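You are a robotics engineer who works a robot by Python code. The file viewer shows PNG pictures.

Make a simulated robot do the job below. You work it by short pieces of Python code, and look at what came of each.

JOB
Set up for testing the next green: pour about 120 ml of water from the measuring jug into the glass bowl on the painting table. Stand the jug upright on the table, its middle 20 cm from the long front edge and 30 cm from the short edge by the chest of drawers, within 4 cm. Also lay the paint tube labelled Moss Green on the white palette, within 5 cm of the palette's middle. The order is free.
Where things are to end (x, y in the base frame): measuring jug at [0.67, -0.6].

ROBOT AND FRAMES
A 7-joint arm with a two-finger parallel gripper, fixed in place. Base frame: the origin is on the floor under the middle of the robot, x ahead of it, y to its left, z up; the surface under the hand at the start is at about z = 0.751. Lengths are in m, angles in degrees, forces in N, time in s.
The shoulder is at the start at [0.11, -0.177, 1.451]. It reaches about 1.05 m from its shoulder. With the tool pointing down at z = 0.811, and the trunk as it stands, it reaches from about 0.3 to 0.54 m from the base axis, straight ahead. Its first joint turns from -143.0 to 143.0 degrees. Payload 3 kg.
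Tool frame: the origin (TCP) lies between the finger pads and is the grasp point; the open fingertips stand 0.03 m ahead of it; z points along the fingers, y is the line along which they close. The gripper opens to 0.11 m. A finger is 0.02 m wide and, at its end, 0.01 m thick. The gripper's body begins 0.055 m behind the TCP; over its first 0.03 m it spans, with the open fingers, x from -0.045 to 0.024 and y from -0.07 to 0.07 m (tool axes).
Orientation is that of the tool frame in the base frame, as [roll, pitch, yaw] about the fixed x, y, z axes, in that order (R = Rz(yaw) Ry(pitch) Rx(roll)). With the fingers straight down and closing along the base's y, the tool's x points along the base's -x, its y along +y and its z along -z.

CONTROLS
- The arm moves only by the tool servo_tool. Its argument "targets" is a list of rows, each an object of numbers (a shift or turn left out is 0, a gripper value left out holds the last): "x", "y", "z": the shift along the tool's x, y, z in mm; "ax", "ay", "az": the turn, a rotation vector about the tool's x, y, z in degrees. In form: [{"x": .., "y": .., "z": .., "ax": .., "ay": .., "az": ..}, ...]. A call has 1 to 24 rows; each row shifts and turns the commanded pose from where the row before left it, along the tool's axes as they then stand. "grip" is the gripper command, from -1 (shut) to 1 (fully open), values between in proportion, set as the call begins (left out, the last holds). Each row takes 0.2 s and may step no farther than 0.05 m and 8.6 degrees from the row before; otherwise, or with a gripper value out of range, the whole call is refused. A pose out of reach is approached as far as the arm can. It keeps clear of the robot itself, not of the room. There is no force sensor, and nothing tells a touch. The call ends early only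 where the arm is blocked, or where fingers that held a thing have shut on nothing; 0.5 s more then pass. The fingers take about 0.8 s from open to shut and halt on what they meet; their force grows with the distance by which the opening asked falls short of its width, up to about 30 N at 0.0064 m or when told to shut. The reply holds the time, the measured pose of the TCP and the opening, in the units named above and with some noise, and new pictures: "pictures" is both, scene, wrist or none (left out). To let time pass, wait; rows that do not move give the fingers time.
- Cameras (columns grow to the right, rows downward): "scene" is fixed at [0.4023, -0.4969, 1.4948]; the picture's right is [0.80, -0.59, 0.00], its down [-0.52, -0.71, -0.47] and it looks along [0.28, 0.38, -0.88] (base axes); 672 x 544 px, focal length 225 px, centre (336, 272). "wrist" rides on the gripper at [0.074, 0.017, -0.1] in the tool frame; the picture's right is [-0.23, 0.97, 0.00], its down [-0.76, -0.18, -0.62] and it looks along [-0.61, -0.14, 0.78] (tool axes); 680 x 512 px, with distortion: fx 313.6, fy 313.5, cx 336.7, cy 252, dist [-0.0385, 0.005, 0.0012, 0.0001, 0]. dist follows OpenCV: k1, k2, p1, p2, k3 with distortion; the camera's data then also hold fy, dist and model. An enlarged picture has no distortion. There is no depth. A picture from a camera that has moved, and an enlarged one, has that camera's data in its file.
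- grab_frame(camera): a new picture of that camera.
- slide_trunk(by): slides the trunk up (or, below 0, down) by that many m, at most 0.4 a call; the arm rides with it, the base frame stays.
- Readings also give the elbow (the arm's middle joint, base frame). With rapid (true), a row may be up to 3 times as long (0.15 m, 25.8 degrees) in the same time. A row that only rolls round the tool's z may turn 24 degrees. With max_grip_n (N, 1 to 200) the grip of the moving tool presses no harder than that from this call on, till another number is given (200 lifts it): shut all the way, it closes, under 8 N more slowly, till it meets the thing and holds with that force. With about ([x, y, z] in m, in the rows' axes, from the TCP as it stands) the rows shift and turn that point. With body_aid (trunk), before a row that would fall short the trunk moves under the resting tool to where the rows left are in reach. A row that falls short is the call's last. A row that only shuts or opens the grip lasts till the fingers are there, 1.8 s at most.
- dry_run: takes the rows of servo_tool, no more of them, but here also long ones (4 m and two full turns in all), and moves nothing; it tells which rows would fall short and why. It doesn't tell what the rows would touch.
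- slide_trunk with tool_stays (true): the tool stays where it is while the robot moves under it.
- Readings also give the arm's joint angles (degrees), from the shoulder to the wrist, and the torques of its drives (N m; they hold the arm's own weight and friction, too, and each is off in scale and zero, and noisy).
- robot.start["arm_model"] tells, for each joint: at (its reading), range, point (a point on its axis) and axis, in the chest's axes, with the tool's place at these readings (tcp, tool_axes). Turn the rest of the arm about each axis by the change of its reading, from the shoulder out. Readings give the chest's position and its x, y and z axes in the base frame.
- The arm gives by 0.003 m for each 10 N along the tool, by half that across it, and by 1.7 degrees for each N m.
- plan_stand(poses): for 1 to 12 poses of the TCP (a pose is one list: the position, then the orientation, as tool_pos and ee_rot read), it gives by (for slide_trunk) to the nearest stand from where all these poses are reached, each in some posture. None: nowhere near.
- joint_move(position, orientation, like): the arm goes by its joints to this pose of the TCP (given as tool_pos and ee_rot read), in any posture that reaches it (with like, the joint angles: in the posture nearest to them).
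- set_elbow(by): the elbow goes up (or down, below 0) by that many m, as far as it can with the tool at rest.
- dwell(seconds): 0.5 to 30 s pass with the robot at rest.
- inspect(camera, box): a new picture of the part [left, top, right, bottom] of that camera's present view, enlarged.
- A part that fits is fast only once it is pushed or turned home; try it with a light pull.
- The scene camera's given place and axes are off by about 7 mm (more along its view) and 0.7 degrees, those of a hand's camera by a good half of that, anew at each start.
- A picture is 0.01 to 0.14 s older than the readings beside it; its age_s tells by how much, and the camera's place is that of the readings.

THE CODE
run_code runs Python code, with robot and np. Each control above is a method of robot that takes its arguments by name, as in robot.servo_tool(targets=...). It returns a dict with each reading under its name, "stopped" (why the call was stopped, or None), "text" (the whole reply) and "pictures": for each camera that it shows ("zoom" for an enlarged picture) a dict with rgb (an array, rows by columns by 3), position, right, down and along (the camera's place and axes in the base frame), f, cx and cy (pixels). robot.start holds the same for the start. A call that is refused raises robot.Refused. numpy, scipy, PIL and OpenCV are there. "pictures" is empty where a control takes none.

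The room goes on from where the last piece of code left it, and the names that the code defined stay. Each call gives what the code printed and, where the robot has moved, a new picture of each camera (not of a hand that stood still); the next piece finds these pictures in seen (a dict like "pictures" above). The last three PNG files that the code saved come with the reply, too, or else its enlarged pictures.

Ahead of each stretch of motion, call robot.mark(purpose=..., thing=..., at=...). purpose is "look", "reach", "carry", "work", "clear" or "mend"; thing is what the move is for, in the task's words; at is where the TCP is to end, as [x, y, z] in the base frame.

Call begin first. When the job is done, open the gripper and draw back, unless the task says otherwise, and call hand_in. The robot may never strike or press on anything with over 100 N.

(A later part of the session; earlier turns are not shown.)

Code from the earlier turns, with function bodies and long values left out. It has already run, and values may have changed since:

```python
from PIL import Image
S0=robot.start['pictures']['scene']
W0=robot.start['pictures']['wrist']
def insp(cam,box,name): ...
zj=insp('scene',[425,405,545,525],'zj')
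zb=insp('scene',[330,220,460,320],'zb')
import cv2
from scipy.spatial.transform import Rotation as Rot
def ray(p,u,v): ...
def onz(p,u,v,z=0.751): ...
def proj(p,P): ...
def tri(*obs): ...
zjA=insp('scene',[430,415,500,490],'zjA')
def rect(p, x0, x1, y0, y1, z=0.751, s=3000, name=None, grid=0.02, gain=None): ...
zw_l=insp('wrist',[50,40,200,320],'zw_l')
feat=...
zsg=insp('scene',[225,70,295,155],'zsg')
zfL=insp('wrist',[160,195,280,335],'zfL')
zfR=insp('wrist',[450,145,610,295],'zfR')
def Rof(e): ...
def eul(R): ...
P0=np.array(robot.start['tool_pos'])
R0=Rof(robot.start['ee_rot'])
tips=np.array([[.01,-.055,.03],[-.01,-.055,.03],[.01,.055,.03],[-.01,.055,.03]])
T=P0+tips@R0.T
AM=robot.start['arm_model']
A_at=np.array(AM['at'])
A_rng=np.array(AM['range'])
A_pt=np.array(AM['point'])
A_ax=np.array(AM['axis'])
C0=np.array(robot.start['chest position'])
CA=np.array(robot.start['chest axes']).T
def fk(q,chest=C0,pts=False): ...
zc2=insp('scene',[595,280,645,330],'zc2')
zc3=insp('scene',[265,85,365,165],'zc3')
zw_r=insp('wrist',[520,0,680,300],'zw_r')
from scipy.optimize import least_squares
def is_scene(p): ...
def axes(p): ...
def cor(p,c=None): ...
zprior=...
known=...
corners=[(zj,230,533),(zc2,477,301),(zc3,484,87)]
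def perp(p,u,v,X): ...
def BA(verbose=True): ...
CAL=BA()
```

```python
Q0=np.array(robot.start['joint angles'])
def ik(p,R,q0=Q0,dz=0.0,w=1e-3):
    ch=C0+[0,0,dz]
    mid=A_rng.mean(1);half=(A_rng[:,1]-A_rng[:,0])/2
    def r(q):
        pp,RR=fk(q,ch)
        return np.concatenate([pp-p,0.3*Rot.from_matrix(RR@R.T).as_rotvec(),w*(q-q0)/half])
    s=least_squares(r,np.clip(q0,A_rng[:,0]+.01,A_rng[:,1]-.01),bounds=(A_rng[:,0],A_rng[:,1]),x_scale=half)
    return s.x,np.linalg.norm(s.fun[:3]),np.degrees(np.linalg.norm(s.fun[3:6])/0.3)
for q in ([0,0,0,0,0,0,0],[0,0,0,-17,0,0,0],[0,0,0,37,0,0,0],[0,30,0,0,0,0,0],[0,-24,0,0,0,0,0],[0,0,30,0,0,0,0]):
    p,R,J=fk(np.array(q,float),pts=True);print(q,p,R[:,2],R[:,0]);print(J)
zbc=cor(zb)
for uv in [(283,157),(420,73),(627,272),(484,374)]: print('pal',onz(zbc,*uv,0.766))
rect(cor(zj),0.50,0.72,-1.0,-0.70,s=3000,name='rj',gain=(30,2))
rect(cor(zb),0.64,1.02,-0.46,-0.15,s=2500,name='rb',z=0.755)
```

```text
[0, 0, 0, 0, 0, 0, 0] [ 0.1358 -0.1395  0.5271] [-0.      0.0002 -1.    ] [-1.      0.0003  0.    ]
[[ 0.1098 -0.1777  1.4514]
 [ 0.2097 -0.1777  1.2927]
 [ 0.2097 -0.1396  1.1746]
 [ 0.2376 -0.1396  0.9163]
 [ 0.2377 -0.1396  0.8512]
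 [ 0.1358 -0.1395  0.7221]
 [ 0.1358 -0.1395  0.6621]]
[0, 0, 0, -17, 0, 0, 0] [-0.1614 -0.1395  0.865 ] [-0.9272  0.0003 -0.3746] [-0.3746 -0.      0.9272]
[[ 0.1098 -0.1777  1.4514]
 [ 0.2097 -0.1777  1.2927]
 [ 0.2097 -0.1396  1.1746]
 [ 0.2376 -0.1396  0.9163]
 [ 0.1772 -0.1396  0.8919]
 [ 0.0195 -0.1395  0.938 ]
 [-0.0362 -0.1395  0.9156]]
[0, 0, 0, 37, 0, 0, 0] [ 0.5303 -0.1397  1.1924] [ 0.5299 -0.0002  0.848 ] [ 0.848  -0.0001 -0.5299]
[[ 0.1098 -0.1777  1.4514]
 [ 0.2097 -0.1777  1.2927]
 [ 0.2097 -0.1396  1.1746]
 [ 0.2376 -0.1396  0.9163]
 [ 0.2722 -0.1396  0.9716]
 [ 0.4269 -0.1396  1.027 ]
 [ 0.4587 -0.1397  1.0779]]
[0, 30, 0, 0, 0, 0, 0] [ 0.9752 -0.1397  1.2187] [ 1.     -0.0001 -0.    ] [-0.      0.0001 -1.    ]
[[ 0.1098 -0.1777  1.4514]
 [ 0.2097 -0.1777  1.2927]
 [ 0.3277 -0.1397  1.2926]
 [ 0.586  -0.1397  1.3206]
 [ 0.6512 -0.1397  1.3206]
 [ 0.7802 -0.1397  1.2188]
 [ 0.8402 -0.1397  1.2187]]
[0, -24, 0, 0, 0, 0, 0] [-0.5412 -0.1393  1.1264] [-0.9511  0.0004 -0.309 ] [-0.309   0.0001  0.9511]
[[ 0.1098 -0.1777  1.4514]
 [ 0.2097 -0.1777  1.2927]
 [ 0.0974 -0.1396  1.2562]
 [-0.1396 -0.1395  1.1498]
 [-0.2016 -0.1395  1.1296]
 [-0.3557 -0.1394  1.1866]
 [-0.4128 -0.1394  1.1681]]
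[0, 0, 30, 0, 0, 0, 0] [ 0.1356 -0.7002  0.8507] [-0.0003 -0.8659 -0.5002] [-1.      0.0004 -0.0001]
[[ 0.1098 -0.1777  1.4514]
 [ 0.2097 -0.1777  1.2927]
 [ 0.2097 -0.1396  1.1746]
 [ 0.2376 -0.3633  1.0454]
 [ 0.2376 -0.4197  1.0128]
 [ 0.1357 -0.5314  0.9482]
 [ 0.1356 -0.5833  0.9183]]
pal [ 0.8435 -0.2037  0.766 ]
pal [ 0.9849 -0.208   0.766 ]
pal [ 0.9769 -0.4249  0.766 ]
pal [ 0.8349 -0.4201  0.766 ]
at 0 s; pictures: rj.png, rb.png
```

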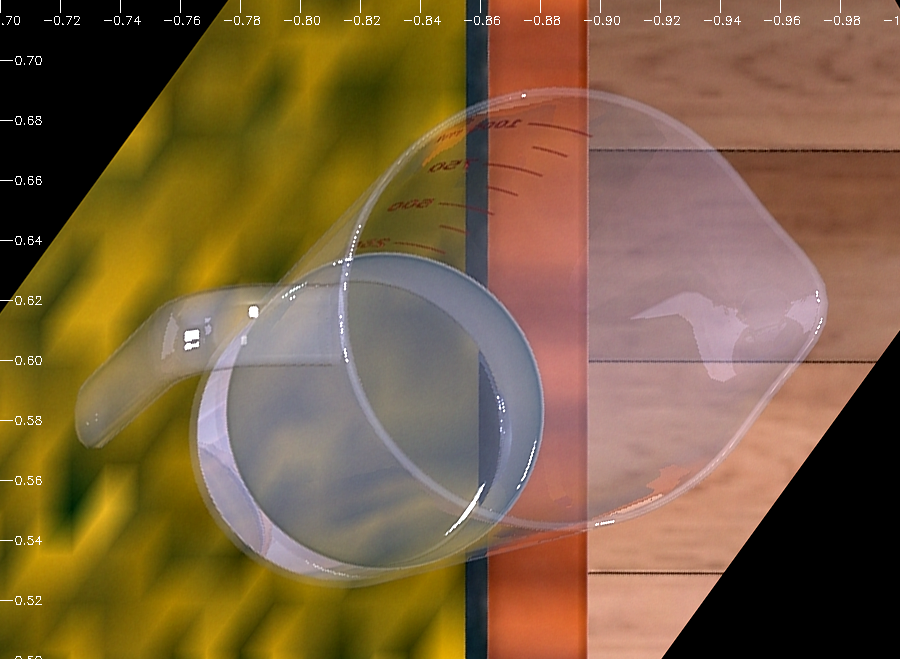

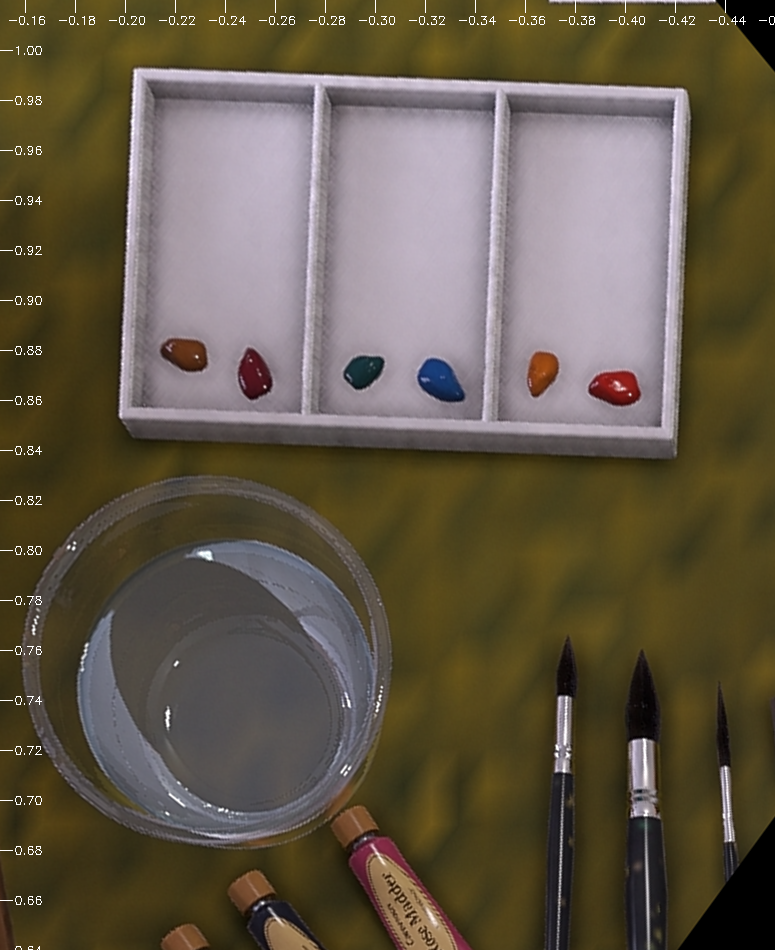

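```python
def rectp(p,O,U,V,u0,u1,v0,v1,s=4000,name=None,grid=0.02,gain=None):
    # plane O+u*U+v*V ; u to the right, v up
    H=int((v1-v0)*s);W=int((u1-u0)*s)
    Vv,Uu=np.meshgrid(v1-np.arange(H)/s,u0+np.arange(W)/s,indexing='ij')
    P=np.array(O)+Uu.ravel()[:,None]*np.array(U)+Vv.ravel()[:,None]*np.array(V)
    uv=proj(p,P).astype(np.float32)
    im=cv2.remap(np.ascontiguousarray(p['rgb']),uv[:,0].reshape(H,W),uv[:,1].reshape(H,W),cv2.INTER_CUBIC)
    if gain: im=np.clip((im.astype(float)-gain[0])*gain[1],0,255).astype(np.uint8)
    if grid:
        for v in np.arange(np.ceil(v0/grid)*grid,v1,grid):
            r=int(round((v1-v)*s));cv2.line(im,(0,r),(12,r),(255,255,255),1);cv2.putText(im,'%.2f'%v,(14,r+4),0,0.4,(255,255,255),1)
            for u in np.arange(np.ceil(u0/grid)*grid,u1,grid): cv2.circle(im,(int(round((u-u0)*s)),r),1,(255,0,0),-1)
        for u in np.arange(np.ceil(u0/grid)*grid,u1,grid):
            c=int(round((u-u0)*s));cv2.line(im,(c,0),(c,12),(255,255,255),1);cv2.putText(im,'%.2f'%u,(c-18,24),0,0.4,(255,255,255),1)
    if name: Image.fromarray(im).save(name+'.png')
    return im
a=rectp(cor(zjA),[0.565,-0.815,0.751],[0,1,0],[0,0,1],0.02,0.14,0,0.24,name=None,gain=(30,2),s=3500)
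b=rectp(cor(zjA),[0.587,-0.815,0.751],[0,1,0],[0,0,1],0.02,0.14,-0.06,0.18,name=None,gain=(30,2),s=3500)
Image.fromarray(np.hstack([a[:830],b[:830]])).save('hp.png')
zl=insp('scene',[300,255,340,290],'zl')
zlw=insp('wrist',[80,65,140,125],'zlw')
```

```text
zl (544, 672, 3) {'position': array([ 0.4023, -0.4969,  1.4948]), 'right': array([ 0.8049, -0.5934,  0.    ]), 'down': array([-0.524 , -0.7107, -0.4694]), 'along': array([ 0.2786,  0.3778, -0.883 ]), 'f': 3500.2, 'cx': 584.7, 'cy': 264.2, 'age_s': 0.104}
zlw (513, 680, 3) {'position': array([0.5352, 0.1682, 1.2562]), 'right': array([0.2272, 0.9738, 0.0004]), 'down': array([ 0.7633, -0.1783,  0.621 ]), 'along': array([ 0.6048, -0.1408, -0.7839]), 'f': 2481.0, 'cx': 2191.5, 'cy': 1542.3, 'age_s': 0.105}
at 0 s; pictures: hp.png, zl.png, zlw.png
```

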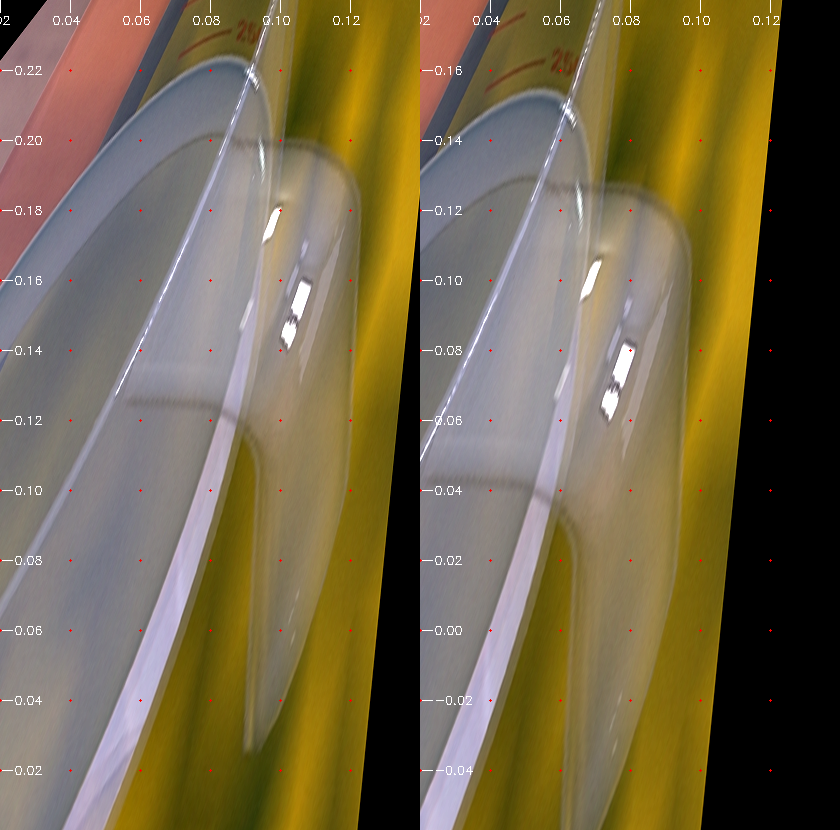

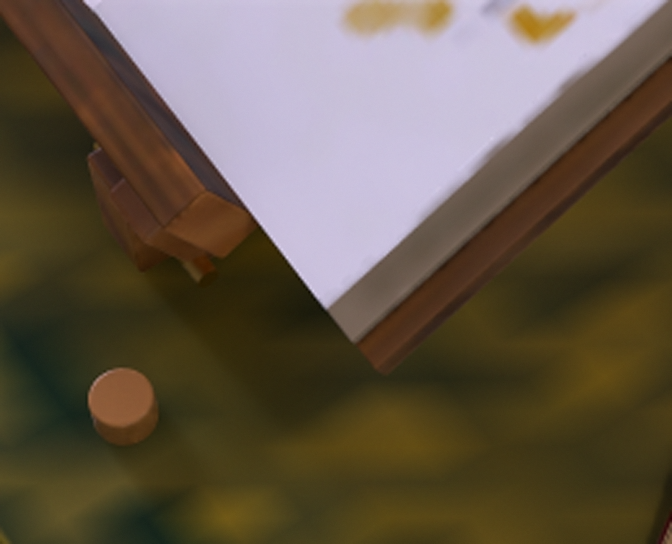

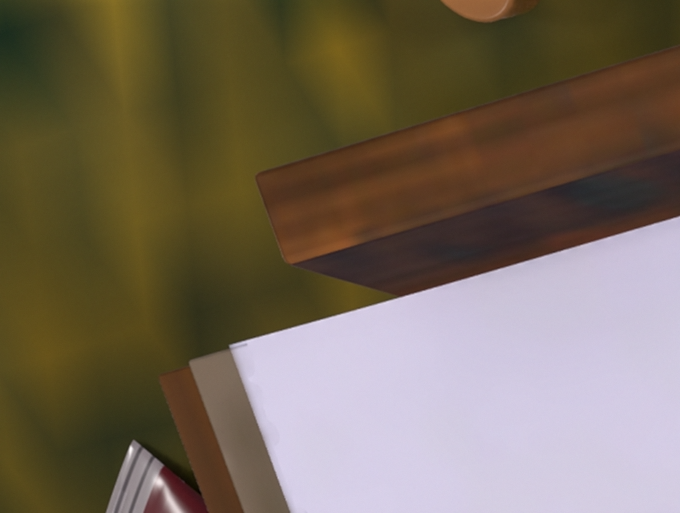

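```python
feat['ledgeF']=[(zlw,256,177),(zl,165,229)]
feat['ledgeB']=[(zlw,287,262),(zl,205,190)]
feat['paperC']=[(zlw,229,346),(zl,327,309)]
feat['capTable']=[(zw_l,263,42),(zl,120,398)];zprior['capTable']=(0.7625,0.002)
del feat['moss_lab_top']
CAL=BA()
rng=np.random.default_rng(0)
def Rtool(az,th,top=True):
    # tool z leans th from straight down toward azimuth az; camera (tool x) on top or below
    a=np.radians(az);t=np.radians(th);h=np.array([np.cos(a),np.sin(a),0]);u=np.array([0,0,1.])
    z=h*np.sin(t)-u*np.cos(t);x=h*np.cos(t)+u*np.sin(t)
    if not top: x=-x
    return np.stack([x,np.cross(z,x),z],1)
def sols(p,R,dz,n=12):
    out=[]
    for i in range(n):
        q0=rng.uniform(A_rng[:,0],A_rng[:,1])*[.3,1,1,1,1,1,1];q0[1]=abs(q0[1])
        q,e,a=ik(p,R,q0,dz,w=1e-4)
        out.append((e,a,q))
    return sorted(out,key=lambda t:round(t[0],3))
for th in (35,40,45,50):
    R=Rtool(-3,th);p=np.array([0.927,-0.315,0.768])-0.02*R[:,2]
    print(th,robot.plan_stand(poses=[list(p)+list(eul(R))])['text'])
    for dz in (-0.25,-0.33):
        for e,a,q in sols(p,R,dz,6)[:4]: print('   ',dz,round(e,4),round(a,2),q.round(0))
```

```text
cost 10.236178732954944 scene [-0.0048 -0.0036 -0.0124] [-0.1574 -0.4007 -0.1619] wrist [-0.0038  0.001  -0.0018] [-0.2091 -0.7055 -0.0227]
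moss_cap [0.6194 0.187  0.862 ] [0.0002 0.0002]
sea_cap [0.6198 0.2303 0.8617] [0.0001 0.0001]
moss_lab_bot [0.5632 0.1877 0.8257] [0.0001 0.0001]
moss_crimpL [0.5561 0.2013 0.8198] [0.0001 0.0001]
moss_crimpR [0.5562 0.1732 0.8197] [0.0002 0.0002]
spot1 [0.5689 0.2785 0.8235] [0.0001 0.0001]
spot2 [0.6312 0.2654 0.8519] [0.0006 0.0006]
capTable [ 0.5163 -0.1399  0.762 ] [0.0002 0.0002]
brushtip [ 0.756  -0.4076  0.7611] [0.0012 0.0012]
red [ 0.8644 -0.3963  0.7557] [0.0001 0.0001]
palc [ 0.8386 -0.4196  0.7616] [0.0012 0.0012]
blk [0.8406 0.1777 0.9491] [0.0006 0.0006]
greyspot [ 0.7177 -0.1519  0.8935] [0.0006 0.0006]
yel [ 0.6255 -0.1598  0.8514] [0.0002 0.0002]
rose [ 0.6299 -0.3467  0.7514] [0.0004 0.0004]
pine [0.5587 0.1173 0.8357] [0.0002 0.0002]
purple [0.7208 0.3452 0.892 ] [0.0004 0.0004]
pencil [1.0277 0.7574 0.7515] [0.0003 0.0003]
ledgeF [ 0.535  -0.145   0.8332] [0.0002 0.0002]
ledgeB [ 0.5462 -0.1448  0.8385] [0.0001 0.0001]
paperC [ 0.5553 -0.1763  0.8203] [0. 0.]
[-0.0003  0.0002 -0.0002]
[0.0003 0.0002 0.0001]
[-0.0004 -0.0002 -0.0003]
[ 0.0004 -0.0003  0.0002]
[-0.0002  0.0003  0.0005]
[0.0002 0.0003 0.0007]
[array([ 0.4729, -0.8964,  0.749 ]), array([ 1.3834, -0.8966,  0.749 ]), array([1.3843, 0.8544, 0.749 ])]
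35 by: -0.4
    -0.25 0.0143 1.55 [  15.   26.   -2.   -7. -164.    5.  -22.]
    -0.25 0.0143 1.55 [  15.   26.   -2.   -7. -164.    5.  -22.]
    -0.25 0.0143 1.55 [  15.   26.   -2.   -7. -164.    5.  -22.]
    -0.25 0.0143 1.55 [  15.   26.   -2.   -7. -164.    5.  -22.]
    -0.33 0.0095 1.44 [  14.   29.   -1.   -8. -164.    7.  -22.]
    -0.33 0.0095 1.44 [  14.   29.   -1.   -8. -164.    7.  -22.]
    -0.33 0.0193 4.12 [ 39.  27. -17.  -5. 164.   9.  10.]
    -0.33 0.0193 4.12 [ 39.  27. -17.  -5. 164.   9.  10.]
40 by: -0.5
    -0.25 0.0017 0.14 [ 21.  25.  -5.   8.   4. -22. 170.]
    -0.25 0.0017 0.14 [ 21.  25.  -5.   8.   4. -22. 170.]
    -0.25 0.0033 0.29 [  17.   25.   -4.   -7. -164.    4.  -22.]
    -0.25 0.0033 0.29 [  17.   25.   -4.   -7. -164.    4.  -22.]
    -0.33 0.0 0.0 [   9.   27.    2.   -5. -164.    8.  -22.]
    -0.33 0.0 0.0 [ 10.  27.   4.  10.  11. -27. 168.]
    -0.33 0.0107 2.31 [ 41.  27. -18.  -5. 164.   7.  10.]
    -0.33 0.0107 2.31 [ 41.  27. -18.  -5. 164.   7.  10.]
45 by: -0.4
    -0.25 0.0 0.0 [ 25.  22.  -8.  13.   1. -25. 170.]
    -0.25 0.0 0.0 [  11.   23.   -0.   -3. -159.    5.  -26.]
    -0.25 0.0 0.0 [  10.   24.    0.   -4. -155.    4.  -30.]
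    -0.25 0.0 0.0 [  14.   23.   -2.   -1. -164.    6.  -22.]
    -0.33 0.0 0.0 [ 29.  23. -12.  15.  -3. -29. 172.]
    -0.33 0.0 0.0 [  7.  24.   7.  13.  15. -28. 168.]
    -0.33 0.0 0.0 [  3.  29.  10.   4.  17. -21. 158.]
    -0.33 0.0027 0.6 [ 43.  26. -19.  -5. 164.   5.   9.]
50 by: -0.4
    -0.25 0.0 0.0 [  5.  26.   9.   4.  25. -16. 153.]
    -0.25 0.0 0.0 [  13.   21.   -1.    1. -162.    6.  -24.]
    -0.25 0.0 0.0 [  10.   21.    1.    0. -157.    6.  -28.]
    -0.25 0.0 0.0 [ 29.  27.  -7. -11. 147.  -5.  22.]
    -0.33 0.0 0.0 [ 41.  23. -19.  -0. 164.   7.   3.]
    -0.33 0.0 0.0 [ -4.  27.  15.   6.  24. -20. 155.]
    -0.33 0.0 0.0 [ 42.  23. -19.  -1. 163.   7.   4.]
    -0.33 0.0 0.0 [ 44.  24. -20.  -2. 160.   6.   8.]
at 0 s; pictures: scene, wrist
```

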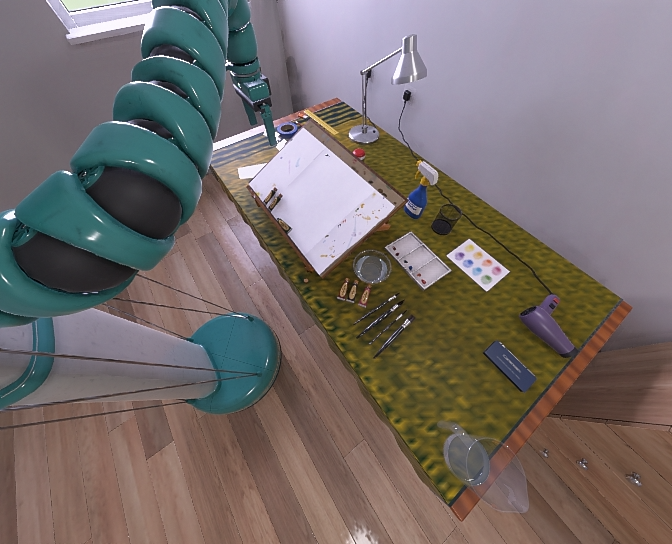

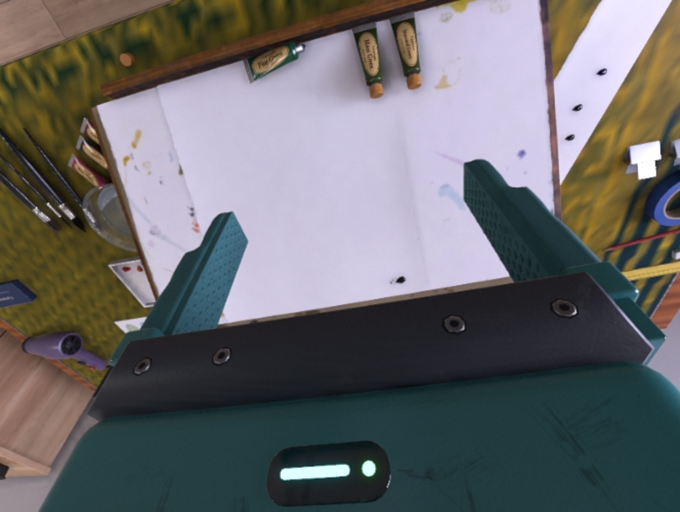

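```python
SL=24.5
bu=np.array([np.cos(np.radians(SL)),0,np.sin(np.radians(SL))]);bn=np.array([-bu[2],0,bu[0]])
B0=np.array([0.556,0.1872,0.8185])   # board surface under the crimp
def obst_d(P):
    P=np.atleast_2d(P)
    def box(P,lo,hi): return np.linalg.norm(np.maximum(np.maximum(lo-P,P-hi),0),axis=1)
    d=box(P,np.array([.47,-.9,.7]),np.array([1.39,.86,.751]))
    L=np.stack([(P-B0)@bu,P[:,1],(P-B0)@bn],1)
    d=np.minimum(d,box(L,np.array([0,-.19,-.05]),np.array([.40,.40,0])))
    d=np.minimum(d,box(L,np.array([-.013,-.145,-.05]),np.array([0,.36,.023])))
    d=np.minimum(d,np.hypot(np.maximum(np.hypot(P[:,0]-.733,P[:,1]+.247)-.068,0),np.maximum(P[:,2]-.805,0)))
    return d
def armclr(q,dz):
    p,R,J=fk(q,C0+[0,0,dz],True)
    f=J[4]-J[3];f/=np.linalg.norm(f);E=J[3]+f*0.194
    out=[]
    for a,b,r in ((J[2],J[3],.078),(J[3],E,.065),(E,J[5],.055),(J[5],J[6],.05)):
        out.append(obst_d(np.linspace(a,b,8)).min()-r)
    return np.round(out,3)
def show(name,p,R,dz,n=25):
    print(name,p)
    S=[s for s in sols(p,R,dz,n) if s[0]<0.001 and s[1]<0.3]
    for e,a,q in sorted(S,key=lambda s:(round(s[2][4]/90),s[2][2])): print('  ',q.round(0),armclr(q,dz),fk(q,C0+[0,0,dz],True)[2][3].round(2))
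Rg=Rtool(0,SL+43);pg=B0+bu*0.047+bn*0.012-0.025*Rg[:,2]
show('tube',pg,Rg,-0.27)
show('tube dz-.1',pg,Rg,-0.1,15)
Rp=Rtool(-2,45);pp=np.array([0.927,-0.315,0.768])-0.025*Rp[:,2]
show('pal',pp,Rp,-0.27)
Rj=Rtool(-90,55);show('jug',np.array([0.576,-0.715,0.86]),Rj,-0.27)
```

```text
tube [0.5707 0.1872 0.8585]
   [ -57.   14.   -1.   32.  -57.  -35. -172.] [0.127 0.139 0.12  0.067] [0.27 0.16 0.76]
   [ 66. -18. -34.  -5. -26.  19.  70.] [0.096 0.022 0.032 0.067] [ 0.34 -0.02  0.87]
   [ -66.   12.   13.   32.  -35.  -39. -153.] [0.078 0.091 0.12  0.067] [0.31 0.09 0.75]
   [-70.  36.  28. -17.  29.  14. 150.] [0.248 0.079 0.089 0.067] [0.39 0.08 1.13]
   [ -79.    8.   36.   29.    8.  -39. -113.] [0.077 0.09  0.12  0.067] [ 0.35 -0.01  0.85]
   [-10.   3. -34.  22.  94.  11.  20.] [0.178 0.04  0.05  0.067] [0.22 0.12 0.81]
   [-25.  10. -16.  23. 123.  20.  22.] [0.086 0.018 0.028 0.067] [0.31 0.11 0.75]
   [-25.  10. -16.  23. 123.  20.  22.] [0.086 0.018 0.028 0.067] [0.31 0.11 0.75]
   [-26.  11. -14.  23. 125.  21.  22.] [0.08  0.016 0.026 0.067] [0.31 0.1  0.75]
   [-30.  12. -10.  23. 130.  22.  24.] [0.064 0.013 0.023 0.067] [0.33 0.1  0.74]
   [-40.  13.   1.  23. 143.  25.  31.] [0.032 0.009 0.019 0.067] [0.36 0.08 0.75]
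   [-45.  13.   5.  23. 148.  25.  34.] [0.024 0.009 0.019 0.067] [0.37 0.07 0.75]
   [-48.  13.   8.  22. 152.  25.  37.] [0.02  0.009 0.019 0.067] [0.37 0.06 0.76]
   [-52.  13.  13.  22. 156.  25.  41.] [0.019 0.009 0.019 0.067] [0.37 0.05 0.76]
tube dz-.1 [0.5707 0.1872 0.8585]
   [ -12.    1.  -36.   15. -135.  -15. -107.] [0.296 0.183 0.12  0.067] [0.19 0.13 1.  ]
   [ -14.    2.  -35.   16. -129.  -14. -112.] [0.295 0.184 0.12  0.067] [0.19 0.13 0.99]
   [ -25.    5.  -30.   21.  -98.  -15. -139.] [0.284 0.195 0.12  0.067] [0.18 0.14 0.96]
   [ -31.    7.  -25.   24.  -83.  -18. -149.] [0.269 0.203 0.12  0.067] [0.18 0.14 0.94]
   [ -36.    7.  -21.   25.  -76.  -19. -151.] [0.256 0.206 0.12  0.067] [0.18 0.13 0.92]
   [ -58.    7.    1.   27.  -51.  -28. -139.] [0.19  0.2   0.12  0.067] [0.22 0.07 0.86]
   [ -59.    7.    1.   27.  -51.  -28. -138.] [0.188 0.199 0.12  0.067] [0.23 0.07 0.86]
   [-103.   16.   25.   -6.  -78.  -10.  -42.] [0.312 0.143 0.12  0.067] [0.19 0.18 1.02]
   [-58.  26.  14. -15.  37.  16. 171.] [0.257 0.078 0.088 0.067] [0.42 0.16 1.15]
   [-80.   5.  27.  11. 164.  14.  84.] [0.167 0.041 0.051 0.067] [ 0.31 -0.02  0.94]
pal [ 0.9093 -0.3144  0.7857]
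   [  28.   28.  -13.  -11. -149.   -1.  -32.] [ 0.102 -0.002  0.008  0.034] [ 0.58 -0.26  1.01]
   [  12.   23.    0.    0. -163.    8.  -23.] [ 0.009 -0.037 -0.027  0.034] [ 0.57 -0.24  0.9 ]
   [  12.   23.    0.    0. -163.    8.  -23.] [ 0.009 -0.037 -0.027  0.034] [ 0.57 -0.24  0.9 ]
   [  11.   23.    1.   -0. -161.    8.  -24.] [ 0.01  -0.036 -0.026  0.034] [ 0.57 -0.23  0.91]
   [   5.   25.    3.   -5. -146.    5.  -39.] [ 0.043 -0.019 -0.008  0.034] [ 0.58 -0.21  0.96]
   [   5.   24.    4.   -3. -150.    6.  -34.] [ 0.029 -0.025 -0.015  0.034] [ 0.57 -0.21  0.94]
   [   5.   24.    4.   -3. -150.    6.  -34.] [ 0.029 -0.025 -0.015  0.034] [ 0.57 -0.21  0.94]
   [ 31.  22. -13.  14.  -3. -26. 170.] [0.034 0.047 0.064 0.034] [ 0.56 -0.27  0.9 ]
   [ 23.  22.  -6.  15.   4. -27. 169.] [0.025 0.038 0.064 0.034] [ 0.56 -0.27  0.89]
   [ 12.  22.   3.  14.  13. -26. 168.] [0.029 0.042 0.064 0.034] [ 0.56 -0.27  0.9 ]
   [  7.  23.   7.  12.  17. -25. 165.] [0.039 0.052 0.064 0.034] [ 0.56 -0.26  0.92]
   [  4.  26.  10.   7.  20. -21. 158.] [0.071 0.084 0.064 0.034] [ 0.56 -0.26  0.97]
   [  4.  25.  10.   8.  20. -22. 160.] [0.062 0.075 0.064 0.034] [ 0.56 -0.26  0.96]
   [  4.  25.  10.   8.  20. -22. 159.] [0.064 0.077 0.064 0.034] [ 0.56 -0.26  0.96]
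   [ 40.  25. -17.  -6. 164.   2.   6.] [ 0.103 -0.026 -0.016  0.033] [ 0.56 -0.31  0.96]
   [ 40.  25. -17.  -6. 164.   2.   6.] [ 0.103 -0.026 -0.016  0.033] [ 0.56 -0.31  0.96]
   [ 40.  25. -17.  -6. 164.   2.   6.] [ 0.103 -0.026 -0.016  0.033] [ 0.56 -0.31  0.96]
   [ 40.  25. -17.  -6. 164.   2.   6.] [ 0.103 -0.026 -0.016  0.033] [ 0.56 -0.31  0.96]
jug [ 0.576 -0.715  0.86 ]
   [  46.   19.  -10.   22.  -55.  -33. -157.] [0.025 0.038 0.166 0.136] [ 0.49 -0.39  0.85]
   [ 42.  34.  -7. -14. -77. -15. -58.] [0.257 0.167 0.166 0.136] [ 0.52 -0.4   1.12]
   [ 24.  33.   8. -10. -74. -14. -78.] [0.224 0.183 0.166 0.136] [ 0.52 -0.39  1.1 ]
   [  14.   32.   15.   -5.  -58.  -15. -104.] [0.202 0.212 0.166 0.136] [ 0.51 -0.38  1.08]
   [  14.   31.   16.   -4.  -57.  -15. -105.] [0.2   0.213 0.166 0.136] [ 0.51 -0.37  1.08]
   [   9.   30.   19.   -1.  -47.  -17. -119.] [0.188 0.227 0.166 0.136] [ 0.5  -0.37  1.06]
   [  35.   19.    1.   23.  -42.  -35. -154.] [0.017 0.03  0.166 0.136] [ 0.48 -0.4   0.85]
   [  25.   19.   11.   21.  -28.  -35. -147.] [0.027 0.04  0.166 0.136] [ 0.46 -0.41  0.86]
   [  19.   19.   17.   20.  -21.  -33. -144.] [0.043 0.056 0.166 0.136] [ 0.45 -0.41  0.87]
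   [   8.   30.   21.    0.  -43.  -17. -123.] [0.183 0.224 0.166 0.136] [ 0.5  -0.36  1.05]
   [   4.   28.   23.    3.  -34.  -19. -132.] [0.167 0.203 0.166 0.136] [ 0.49 -0.36  1.02]
   [   4.   28.   23.    4.  -33.  -19. -132.] [0.167 0.202 0.166 0.136] [ 0.49 -0.36  1.02]
   [ 87.  19. -28.   6. 104.  20.  65.] [0.097 0.086 0.098 0.136] [ 0.38 -0.5   0.9 ]
   [ 67.  18. -15.  12. 124.  21.  47.] [0.03  0.042 0.089 0.136] [ 0.42 -0.48  0.84]
   [ 16.  32.  27. -10.  92.   6.  97.] [0.214 0.146 0.156 0.136] [ 0.42 -0.44  1.07]
   [ 48.  19.   0.  13. 144.  22.  44.] [0.021 0.034 0.088 0.136] [ 0.42 -0.47  0.84]
   [ 37.  19.   9.  11. 153.  20.  45.] [0.031 0.044 0.086 0.136] [ 0.42 -0.46  0.85]
   [ 36.  19.  10.  11. 154.  20.  46.] [0.032 0.045 0.086 0.136] [ 0.42 -0.46  0.85]
at 0 s; pictures: none, as the robot has not moved
```

```python
def ikj3(p,R,q0,dz,j3,idx=2):
    ch=C0+[0,0,dz];half=(A_rng[:,1]-A_rng[:,0])/2
    def r(q):
        pp,RR=fk(q,ch)
        return np.concatenate([pp-p,0.3*Rot.from_matrix(RR@R.T).as_rotvec(),[0.01*(q[idx]-j3)]])
    s=least_squares(r,np.clip(q0,A_rng[:,0]+.01,A_rng[:,1]-.01),bounds=(A_rng[:,0],A_rng[:,1]),x_scale=half)
    return s.x,np.linalg.norm(s.fun[:6])
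show('tube dz0',pg,Rg,0,30)
show('tube pre dz0',pg+bn*0.07,Rg,0,30)
for th in (45,48,52):
  for dz in (-0.15,-0.19,-0.23):
    Rp=Rtool(-2,th);pp=np.array([0.925,-0.315,0.768])-0.025*Rp[:,2]
    for j3 in (0,8,16):
        q,e=ikj3(pp,Rp,np.array([4,28,10,0,20,-15,158.]),dz,j3);print(th,dz,q.round(0),round(e,4),armclr(q,dz))
r=robot.dry_run(targets=[{'z':20}]);print(r)
```

```text
tube dz0 [0.5707 0.1872 0.8585]
   [  -3.   15.  -30.  -14. -125.  -32.  -26.] [0.255 0.211 0.12  0.067] [0.39 0.1  1.13]
   [ -25.    5.  -23.   13. -116.  -16.  -92.] [0.294 0.186 0.12  0.067] [0.2  0.11 1.01]
   [ -37.    6.  -16.   17.  -91.  -17. -109.] [0.282 0.193 0.12  0.067] [0.19 0.1  0.98]
   [ -63.    7.    3.   20.  -55.  -23. -111.] [0.244 0.205 0.12  0.067] [0.22 0.05 0.95]
   [ -67.    7.    6.   19.  -51.  -23. -108.] [0.241 0.206 0.12  0.067] [0.22 0.05 0.95]
   [ -68.   20.    6.  -17. -128.  -22.   12.] [0.304 0.192 0.12  0.067] [0.29 0.22 1.12]
   [ -85.   15.   14.  -10. -113.  -15.   -3.] [0.316 0.161 0.12  0.067] [0.22 0.18 1.08]
   [-88.  14.  15.  -6. -97. -14. -19.] [0.315 0.155 0.12  0.067] [0.21 0.17 1.06]
   [ 17.   6. -26.   1.  26.  16. 116.] [0.179 0.05  0.06  0.067] [ 0.38 -0.01  1.04]
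   [ -74.    6.   11.   19.  -44.  -24. -102.] [0.241 0.206 0.12  0.067] [0.23 0.04 0.96]
   [ -75.    6.   11.   18.  -43.  -24. -102.] [0.241 0.206 0.12  0.067] [0.23 0.04 0.96]
   [ -75.    6.   12.   18.  -43.  -24. -101.] [0.241 0.206 0.12  0.067] [0.23 0.04 0.97]
   [-96.   9.  20.   6. -42. -16. -75.] [0.301 0.184 0.12  0.067] [0.21 0.11 1.03]
   [ -2.   1. -19.  15.  62.   7.  84.] [0.238 0.075 0.085 0.067] [0.25 0.03 0.98]
   [ -6.   2. -17.  15.  69.   7.  82.] [0.231 0.071 0.081 0.067] [0.25 0.02 0.97]
   [ -8.  16. -17.  -7.  46.  20. 142.] [0.196 0.047 0.057 0.067] [0.45 0.05 1.1 ]
   [-18.   4. -10.  15.  90.   9.  79.] [0.207 0.06  0.07  0.067] [0.26 0.01 0.95]
   [-24.   5.  -7.  15.  97.  10.  79.] [0.2   0.056 0.066 0.067] [0.27 0.   0.94]
   [-41.   6.   4.  14. 116.  12.  83.] [0.187 0.049 0.059 0.067] [ 0.29 -0.01  0.95]
   [-43.   6.   5.  14. 117.  12.  84.] [0.187 0.049 0.059 0.067] [ 0.29 -0.01  0.95]
   [-51.   7.  10.  13. 124.  12.  88.] [0.187 0.049 0.059 0.067] [ 0.3  -0.01  0.96]
   [-61.   7.  15.  11. 131.  12.  93.] [0.193 0.053 0.063 0.067] [ 0.31 -0.01  0.98]
   [-75.   6.  22.   8. 138.  11. 102.] [0.214 0.064 0.074 0.067] [0.3  0.   1.01]
tube pre dz0 [0.5417 0.1872 0.9222]
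   [  31.    1.  -35.  -15. -164.  -37.  -65.] [0.224 0.237 0.183 0.133] [ 0.38 -0.01  1.09]
   [ -19.    2.  -32.   16. -129.  -15. -104.] [0.36  0.246 0.183 0.133] [0.16 0.13 1.06]
   [ -24.    3.  -30.   18. -115.  -15. -115.] [0.356 0.251 0.183 0.133] [0.16 0.13 1.05]
   [ -50.    6.  -10.   25.  -68.  -23. -138.] [0.291 0.271 0.183 0.133] [0.17 0.09 0.96]
   [ -55.    6.   -6.   26.  -63.  -24. -136.] [0.278 0.272 0.183 0.133] [0.18 0.08 0.95]
   [-104.   15.   23.   -9.  -98.  -11.  -13.] [0.375 0.207 0.183 0.133] [0.17 0.18 1.1 ]
   [-103.   16.   23.  -10. -106.  -12.   -5.] [0.376 0.209 0.183 0.133] [0.17 0.18 1.11]
   [  5.  -7. -36.  22.  -1.  -1. 107.] [0.358 0.19  0.183 0.133] [0.19 0.1  1.1 ]
   [  5.  -7. -36.  22.  -1.  -1. 107.] [0.358 0.19  0.183 0.133] [0.19 0.1  1.1 ]
   [ 27.   4. -32.  -3.  20.  21. 111.] [0.199 0.102 0.112 0.133] [ 0.39 -0.02  1.07]
   [ -81.    4.   17.   24.  -31.  -31. -108.] [0.237 0.25  0.183 0.133] [0.25 0.   0.98]
   [-91.   3.  25.  22. -19. -31. -97.] [0.245 0.258 0.183 0.133] [ 0.27 -0.01  1.01]
   [ -8.  -1. -21.  19.  81.   6.  61.] [0.283 0.128 0.138 0.133] [0.19 0.05 0.98]
   [ -8.  -1. -21.  19.  81.   6.  61.] [0.282 0.127 0.137 0.133] [0.19 0.05 0.98]
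   [-30.  23.  -8. -15.  49.  21. 168.] [0.287 0.117 0.127 0.133] [0.45 0.14 1.19]
   [-31.   4.  -6.  19. 114.  13.  61.] [0.215 0.099 0.109 0.133] [0.25 0.01 0.94]
   [-43.   6.   3.  18. 127.  15.  66.] [0.196 0.094 0.104 0.133] [ 0.27 -0.01  0.94]
   [-45.   6.   4.  18. 129.  16.  67.] [0.195 0.094 0.104 0.133] [ 0.28 -0.01  0.94]
   [-51.   6.   8.  17. 135.  16.  71.] [0.194 0.094 0.104 0.133] [ 0.29 -0.01  0.95]
   [-100.   17.   34.   -7.   68.    5.  160.] [0.367 0.2   0.183 0.133] [0.26 0.14 1.19]
   [ 63. -15. -20.  -8. 139. -27. -88.] [0.286 0.268 0.183 0.133] [0.24 0.01 1.05]
   [-118.    6.   36.   -7.  149.    1.  115.] [0.353 0.186 0.183 0.133] [0.21 0.08 1.11]
45 -0.15 [ 17.  21.  -0.   8.  13. -17. 162.] 0.0147 [0.111 0.111 0.062 0.033]
45 -0.15 [  7.  21.   8.   8.  23. -17. 157.] 0.024 [0.113 0.115 0.061 0.034]
45 -0.15 [ -2.  21.  15.   7.  32. -17. 152.] 0.0407 [0.119 0.121 0.06  0.037]
45 -0.19 [ 16.  23.  -0.   8.  12. -19. 163.] 0.0021 [0.095 0.104 0.064 0.033]
45 -0.19 [  7.  23.   8.   8.  21. -19. 158.] 0.0116 [0.095 0.105 0.063 0.032]
45 -0.19 [ -3.  22.  15.   7.  30. -19. 154.] 0.0288 [0.1   0.11  0.061 0.032]
45 -0.23 [ 17.  26.  -0.   3.  14. -16. 160.] 0.0 [0.118 0.11  0.064 0.033]
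45 -0.23 [  6.  24.   8.   8.  20. -20. 159.] 0.0018 [0.08  0.093 0.064 0.033]
45 -0.23 [ -3.  24.  15.   7.  28. -20. 155.] 0.0193 [0.082 0.095 0.062 0.03 ]
48 -0.15 [ 17.  21.  -0.   8.  15. -16. 160.] 0.0108 [0.108 0.109 0.058 0.026]
48 -0.15 [  7.  21.   8.   7.  25. -16. 155.] 0.0202 [0.111 0.113 0.061 0.027]
48 -0.15 [ -2.  21.  15.   7.  36. -16. 150.] 0.037 [0.118 0.12  0.059 0.031]
48 -0.19 [ 17.  24.  -0.   5.  16. -15. 159.] 0.0 [0.113 0.109 0.055 0.026]
48 -0.19 [  7.  22.   8.   8.  23. -17. 157.] 0.0071 [0.093 0.103 0.057 0.025]
48 -0.19 [ -2.  22.  15.   7.  33. -17. 152.] 0.0245 [0.098 0.107 0.06  0.026]
48 -0.23 [ 17.  27.  -0.   1.  18. -13. 156.] 0.0 [0.127 0.112 0.055 0.026]
48 -0.23 [  7.  25.   8.   4.  24. -16. 152.] 0.0 [0.102 0.107 0.055 0.026]
48 -0.23 [ -3.  23.  16.   7.  30. -19. 153.] 0.0144 [0.08  0.093 0.057 0.024]
52 -0.15 [ 18.  21.  -0.   8.  18. -15. 157.] 0.0068 [0.105 0.107 0.046 0.016]
52 -0.15 [  8.  21.   8.   7.  29. -14. 152.] 0.0161 [0.108 0.111 0.049 0.018]
52 -0.15 [ -1.  20.  15.   7.  41. -14. 145.] 0.0331 [0.115 0.117 0.054 0.023]
52 -0.19 [ 18.  24.  -0.   3.  23. -12. 151.] 0.0 [0.125 0.114 0.043 0.016]
52 -0.19 [  7.  22.   8.   7.  27. -16. 154.] 0.0021 [0.09  0.1   0.044 0.016]
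52 -0.19 [ -2.  22.  15.   7.  38. -16. 148.] 0.0197 [0.095 0.105 0.048 0.017]
52 -0.23 [ 19.  27.   0.  -0.  26. -10. 147.] 0.0 [0.134 0.118 0.043 0.016]
52 -0.23 [  8.  26.   8.   1.  33. -13. 142.] 0.0 [0.116 0.115 0.043 0.016]
52 -0.23 [ -3.  23.  16.   7.  34. -17. 150.] 0.0086 [0.077 0.09  0.045 0.015]
{'stopped': None, 'text': 'every row is in reach', 'every row is in reach': '', 'pictures': {}}
at 0 s; pictures: scene, wrist
```

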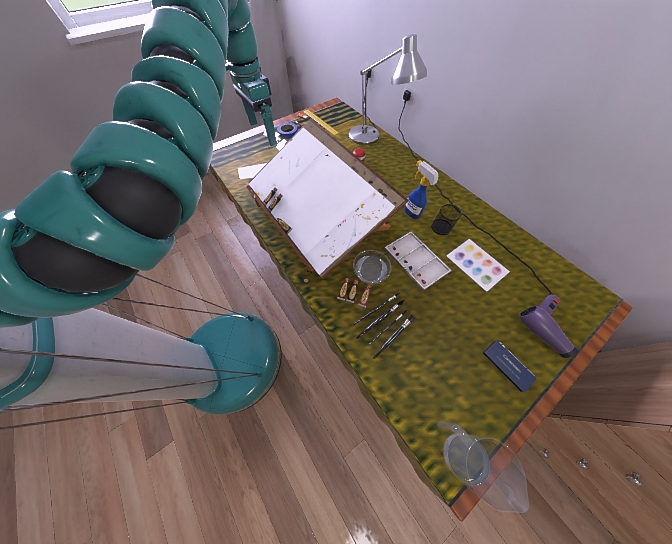

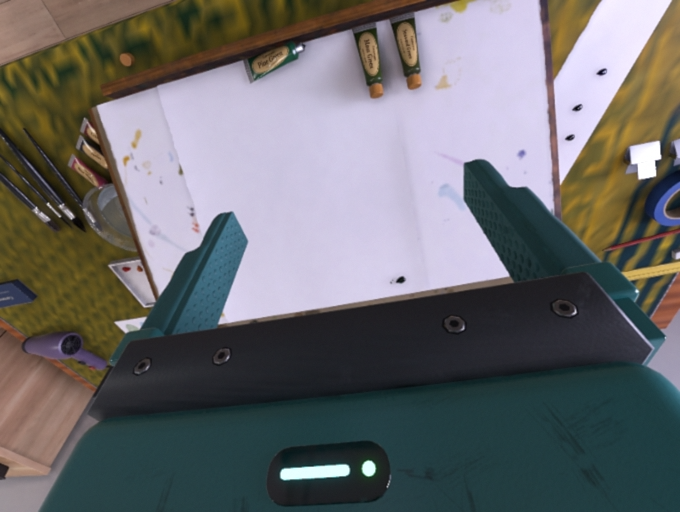

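```python
HAND=np.array([[x,y,z] for x in(-.01,.01) for y in(-.065,.065) for z in (.03,)]+[[x,y,z] for x in(-.045,.024) for y in(-.07,.07) for z in(-.055,-.12)]+[[.095,.017,-.085],[.095,.017,-.12]])
def pathchk(qa,qb,dz,n=11):
    for t in np.linspace(0,1,n):
        q=qa+(qb-qa)*t;p,R=fk(q,C0+[0,0,dz])
        print(round(t,2),p.round(3),R[:,2].round(2),'hand',obst_d(p+HAND@R.T).min().round(3),armclr(q,dz))
Rg=Rtool(0,SL+45)
corner=B0+bu*0.049+bn*0.002
pg=corner+0.01*Rg[:,0]-0.03*Rg[:,2]
appr=bn*0.94-bu*0.34
ppre=pg+appr*0.085
print(pg,ppre,eul(Rg))
for j3 in (-28,-24,-20,-15):
    a,e=ikj3(ppre,Rg,np.array([0,14,-21,-9,37,21,143.]),0,j3);b,e2=ikj3(pg,Rg,a,0,j3);print(a.round(0),e,b.round(0),e2,armclr(b,0))
qpre,e=ikj3(ppre,Rg,np.array([0,14,-21,-9,37,21,143.]),0,-23)
pathchk(Q0,qpre,0)
```

```text
[0.5752 0.1872 0.8605] [0.5157 0.1872 0.9212] [180.  -69.5   0. ]
[  8.  13. -28.  -8.  41.  25. 132.] 1.0570065164039982e-10 [ 22.   1. -28.   5.  13.  13. 113.] 1.2065990947820585e-10 [0.201 0.059 0.069 0.063]
[ -3.  17. -24. -11.  50.  25. 146.] 3.408316592010863e-09 [ 10.   9. -24.  -1.  33.  18. 123.] 9.606210200525998e-09 [0.172 0.044 0.054 0.063]
[-12.  20. -20. -13.  52.  25. 156.] 1.0570060672861422e-10 [ -1.  14. -20.  -4.  42.  20. 135.] 1.77697358771e-14 [0.182 0.043 0.053 0.063]
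[-21.  21. -15. -14.  52.  24. 164.] 4.423617664506775e-09 [-12.  17. -15.  -7.  46.  20. 146.] 6.515747259407814e-12 [0.2   0.046 0.056 0.063]
0.0 [0.607 0.15  1.158] [ 0.  0. -1.] hand 0.256 [0.455 0.476 0.41  0.36 ]
0.1 [0.608 0.209 1.125] [ 0.    0.26 -0.97] hand 0.217 [0.442 0.454 0.374 0.326]
0.2 [0.606 0.262 1.101] [ 0.02  0.49 -0.87] hand 0.192 [0.427 0.409 0.339 0.295]
0.3 [0.605 0.304 1.083] [ 0.09  0.66 -0.75] hand 0.177 [0.408 0.364 0.305 0.267]
0.4 [0.606 0.332 1.064] [ 0.2   0.76 -0.62] hand 0.167 [0.387 0.318 0.275 0.241]
0.5 [0.608 0.343 1.043] [ 0.34  0.78 -0.52] hand 0.154 [0.365 0.274 0.248 0.216]
0.6 [0.607 0.338 1.016] [ 0.51  0.72 -0.46] hand 0.125 [0.34  0.234 0.214 0.189]
0.7 [0.6   0.316 0.985] [ 0.67  0.6  -0.44] hand 0.095 [0.314 0.198 0.188 0.158]
0.8 [0.582 0.281 0.955] [ 0.8   0.42 -0.43] hand 0.074 [0.289 0.157 0.165 0.137]
0.9 [0.554 0.236 0.931] [ 0.89  0.21 -0.41] hand 0.069 [0.264 0.122 0.132 0.133]
1.0 [0.516 0.187 0.921] [ 0.94 -0.   -0.35] hand 0.062 [0.241 0.109 0.119 0.148]
at 0 s; pictures: none, as the robot has not moved
```

```python
ST={}
def upd(r,pr=True):
    ST['r']=r;ST['p']=np.array(r['tool_pos']);ST['R']=Rof(r['ee_rot']);ST['q']=np.array(r['joint angles']);ST['dz']=r['chest position'][2]-C0[2]
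    if pr: print('stopped:',r['stopped']);print(r['text']);print('clr',armclr(ST['q'],ST['dz']))
    return r
qpre,e=ikj3(ppre,Rg,np.array([0,14,-21,-9,37,21,143.]),0,-25)
robot.mark(purpose='reach',thing='paint tube labelled Moss Green',at=[float(v) for v in pg])
r=upd(robot.joint_move(position=[float(v) for v in ppre],orientation=[float(v) for v in eul(Rg)],like=[float(v) for v in qpre]))
```

```text
stopped: None
time_s: 7.5
tool_pos: [0.5159, 0.1867, 0.9209]
ee_rot: [-179.0, -69.6, -0.9]
finger_gap: 0.1098
joint angles: [-33.8, 0.9, -28.7, 21.4, 64.6, 14.0, 65.2]
joint torques: [-1.06, 10.6, -6.78, 2.72, -1.01, -0.42, -0.01]
elbow: [0.1169, 0.0689, 1.011]
trunk travel left (down, up): [-0.758, 0.132]
chest position: [0.0006, -0.001, 1.3669]
chest axes: [[1.0, 0.0, -0.0005], [0.0, 1.0, 0.0003], [0.0005, -0.0003, 1.0]]
clr [0.403 0.296 0.306 0.328]
at 7 s; pictures: scene, wrist
```

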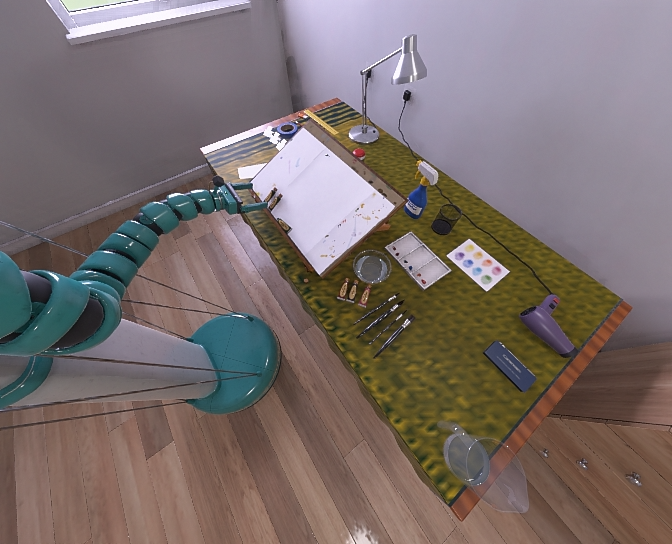

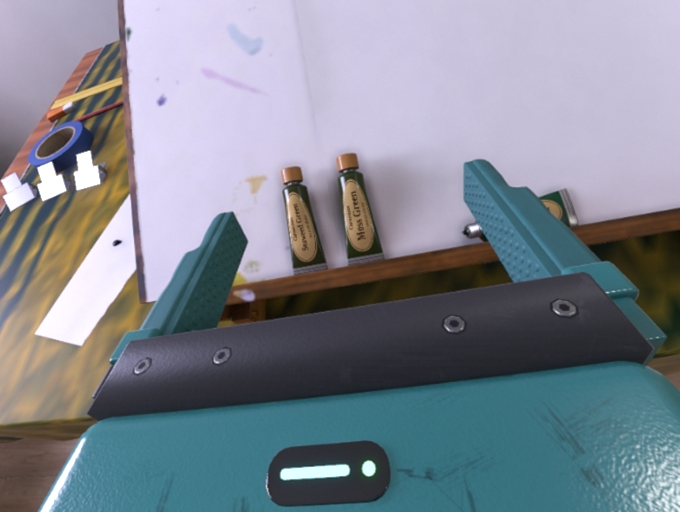

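```python
print(fk(ST['q'],pts=True))
W1=seen['wrist'];S1=seen['scene'];r1=ST['r']
z1=insp('wrist',[230,140,400,290],'z1')
z1s=insp('scene',[60,150,290,310],'z1s')
z1g=insp('scene',[205,165,285,225],'z1g')
```

```text
(array([0.3678, 0.2998, 1.024 ]), array([[ 0.3493,  0.0017,  0.937 ],
       [-0.0033, -1.    ,  0.003 ],
       [ 0.937 , -0.0041, -0.3493]]), array([[ 0.1098, -0.1777,  1.4514],
       [ 0.1928, -0.1222,  1.2927],
       [ 0.1762, -0.0874,  1.1747],
       [ 0.0839,  0.1126,  1.0371],
       [ 0.1356,  0.1522,  1.0375],
       [ 0.1851,  0.2992,  1.0921],
       [ 0.2413,  0.2994,  1.0711]]))
z1 (513, 680, 3) {'position': array([0.447 , 0.1695, 1.0236]), 'right': array([-0.0793, -0.9723, -0.2196]), 'down': array([-0.85  ,  0.1812, -0.4947]), 'along': array([ 0.5209,  0.1474, -0.8408]), 'f': 1062.4, 'cx': 414.6, 'cy': 383.8, 'age_s': 0.1}
z1s (544, 672, 3) {'position': array([ 0.4023, -0.4969,  1.4948]), 'right': array([ 0.8049, -0.5934,  0.    ]), 'down': array([-0.524 , -0.7107, -0.4694]), 'along': array([ 0.2786,  0.3778, -0.883 ]), 'f': 658.0, 'cx': 806.4, 'cy': 394.7, 'age_s': 0.099}
z1g (544, 672, 3) {'position': array([ 0.4023, -0.4969,  1.4948]), 'right': array([ 0.8049, -0.5934,  0.    ]), 'down': array([-0.524 , -0.7107, -0.4694]), 'along': array([ 0.2786,  0.3778, -0.883 ]), 'f': 1891.7, 'cx': 1100.4, 'cy': 918.8, 'age_s': 0.099}
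at 7 s; pictures: z1.png, z1s.png, z1g.png
```

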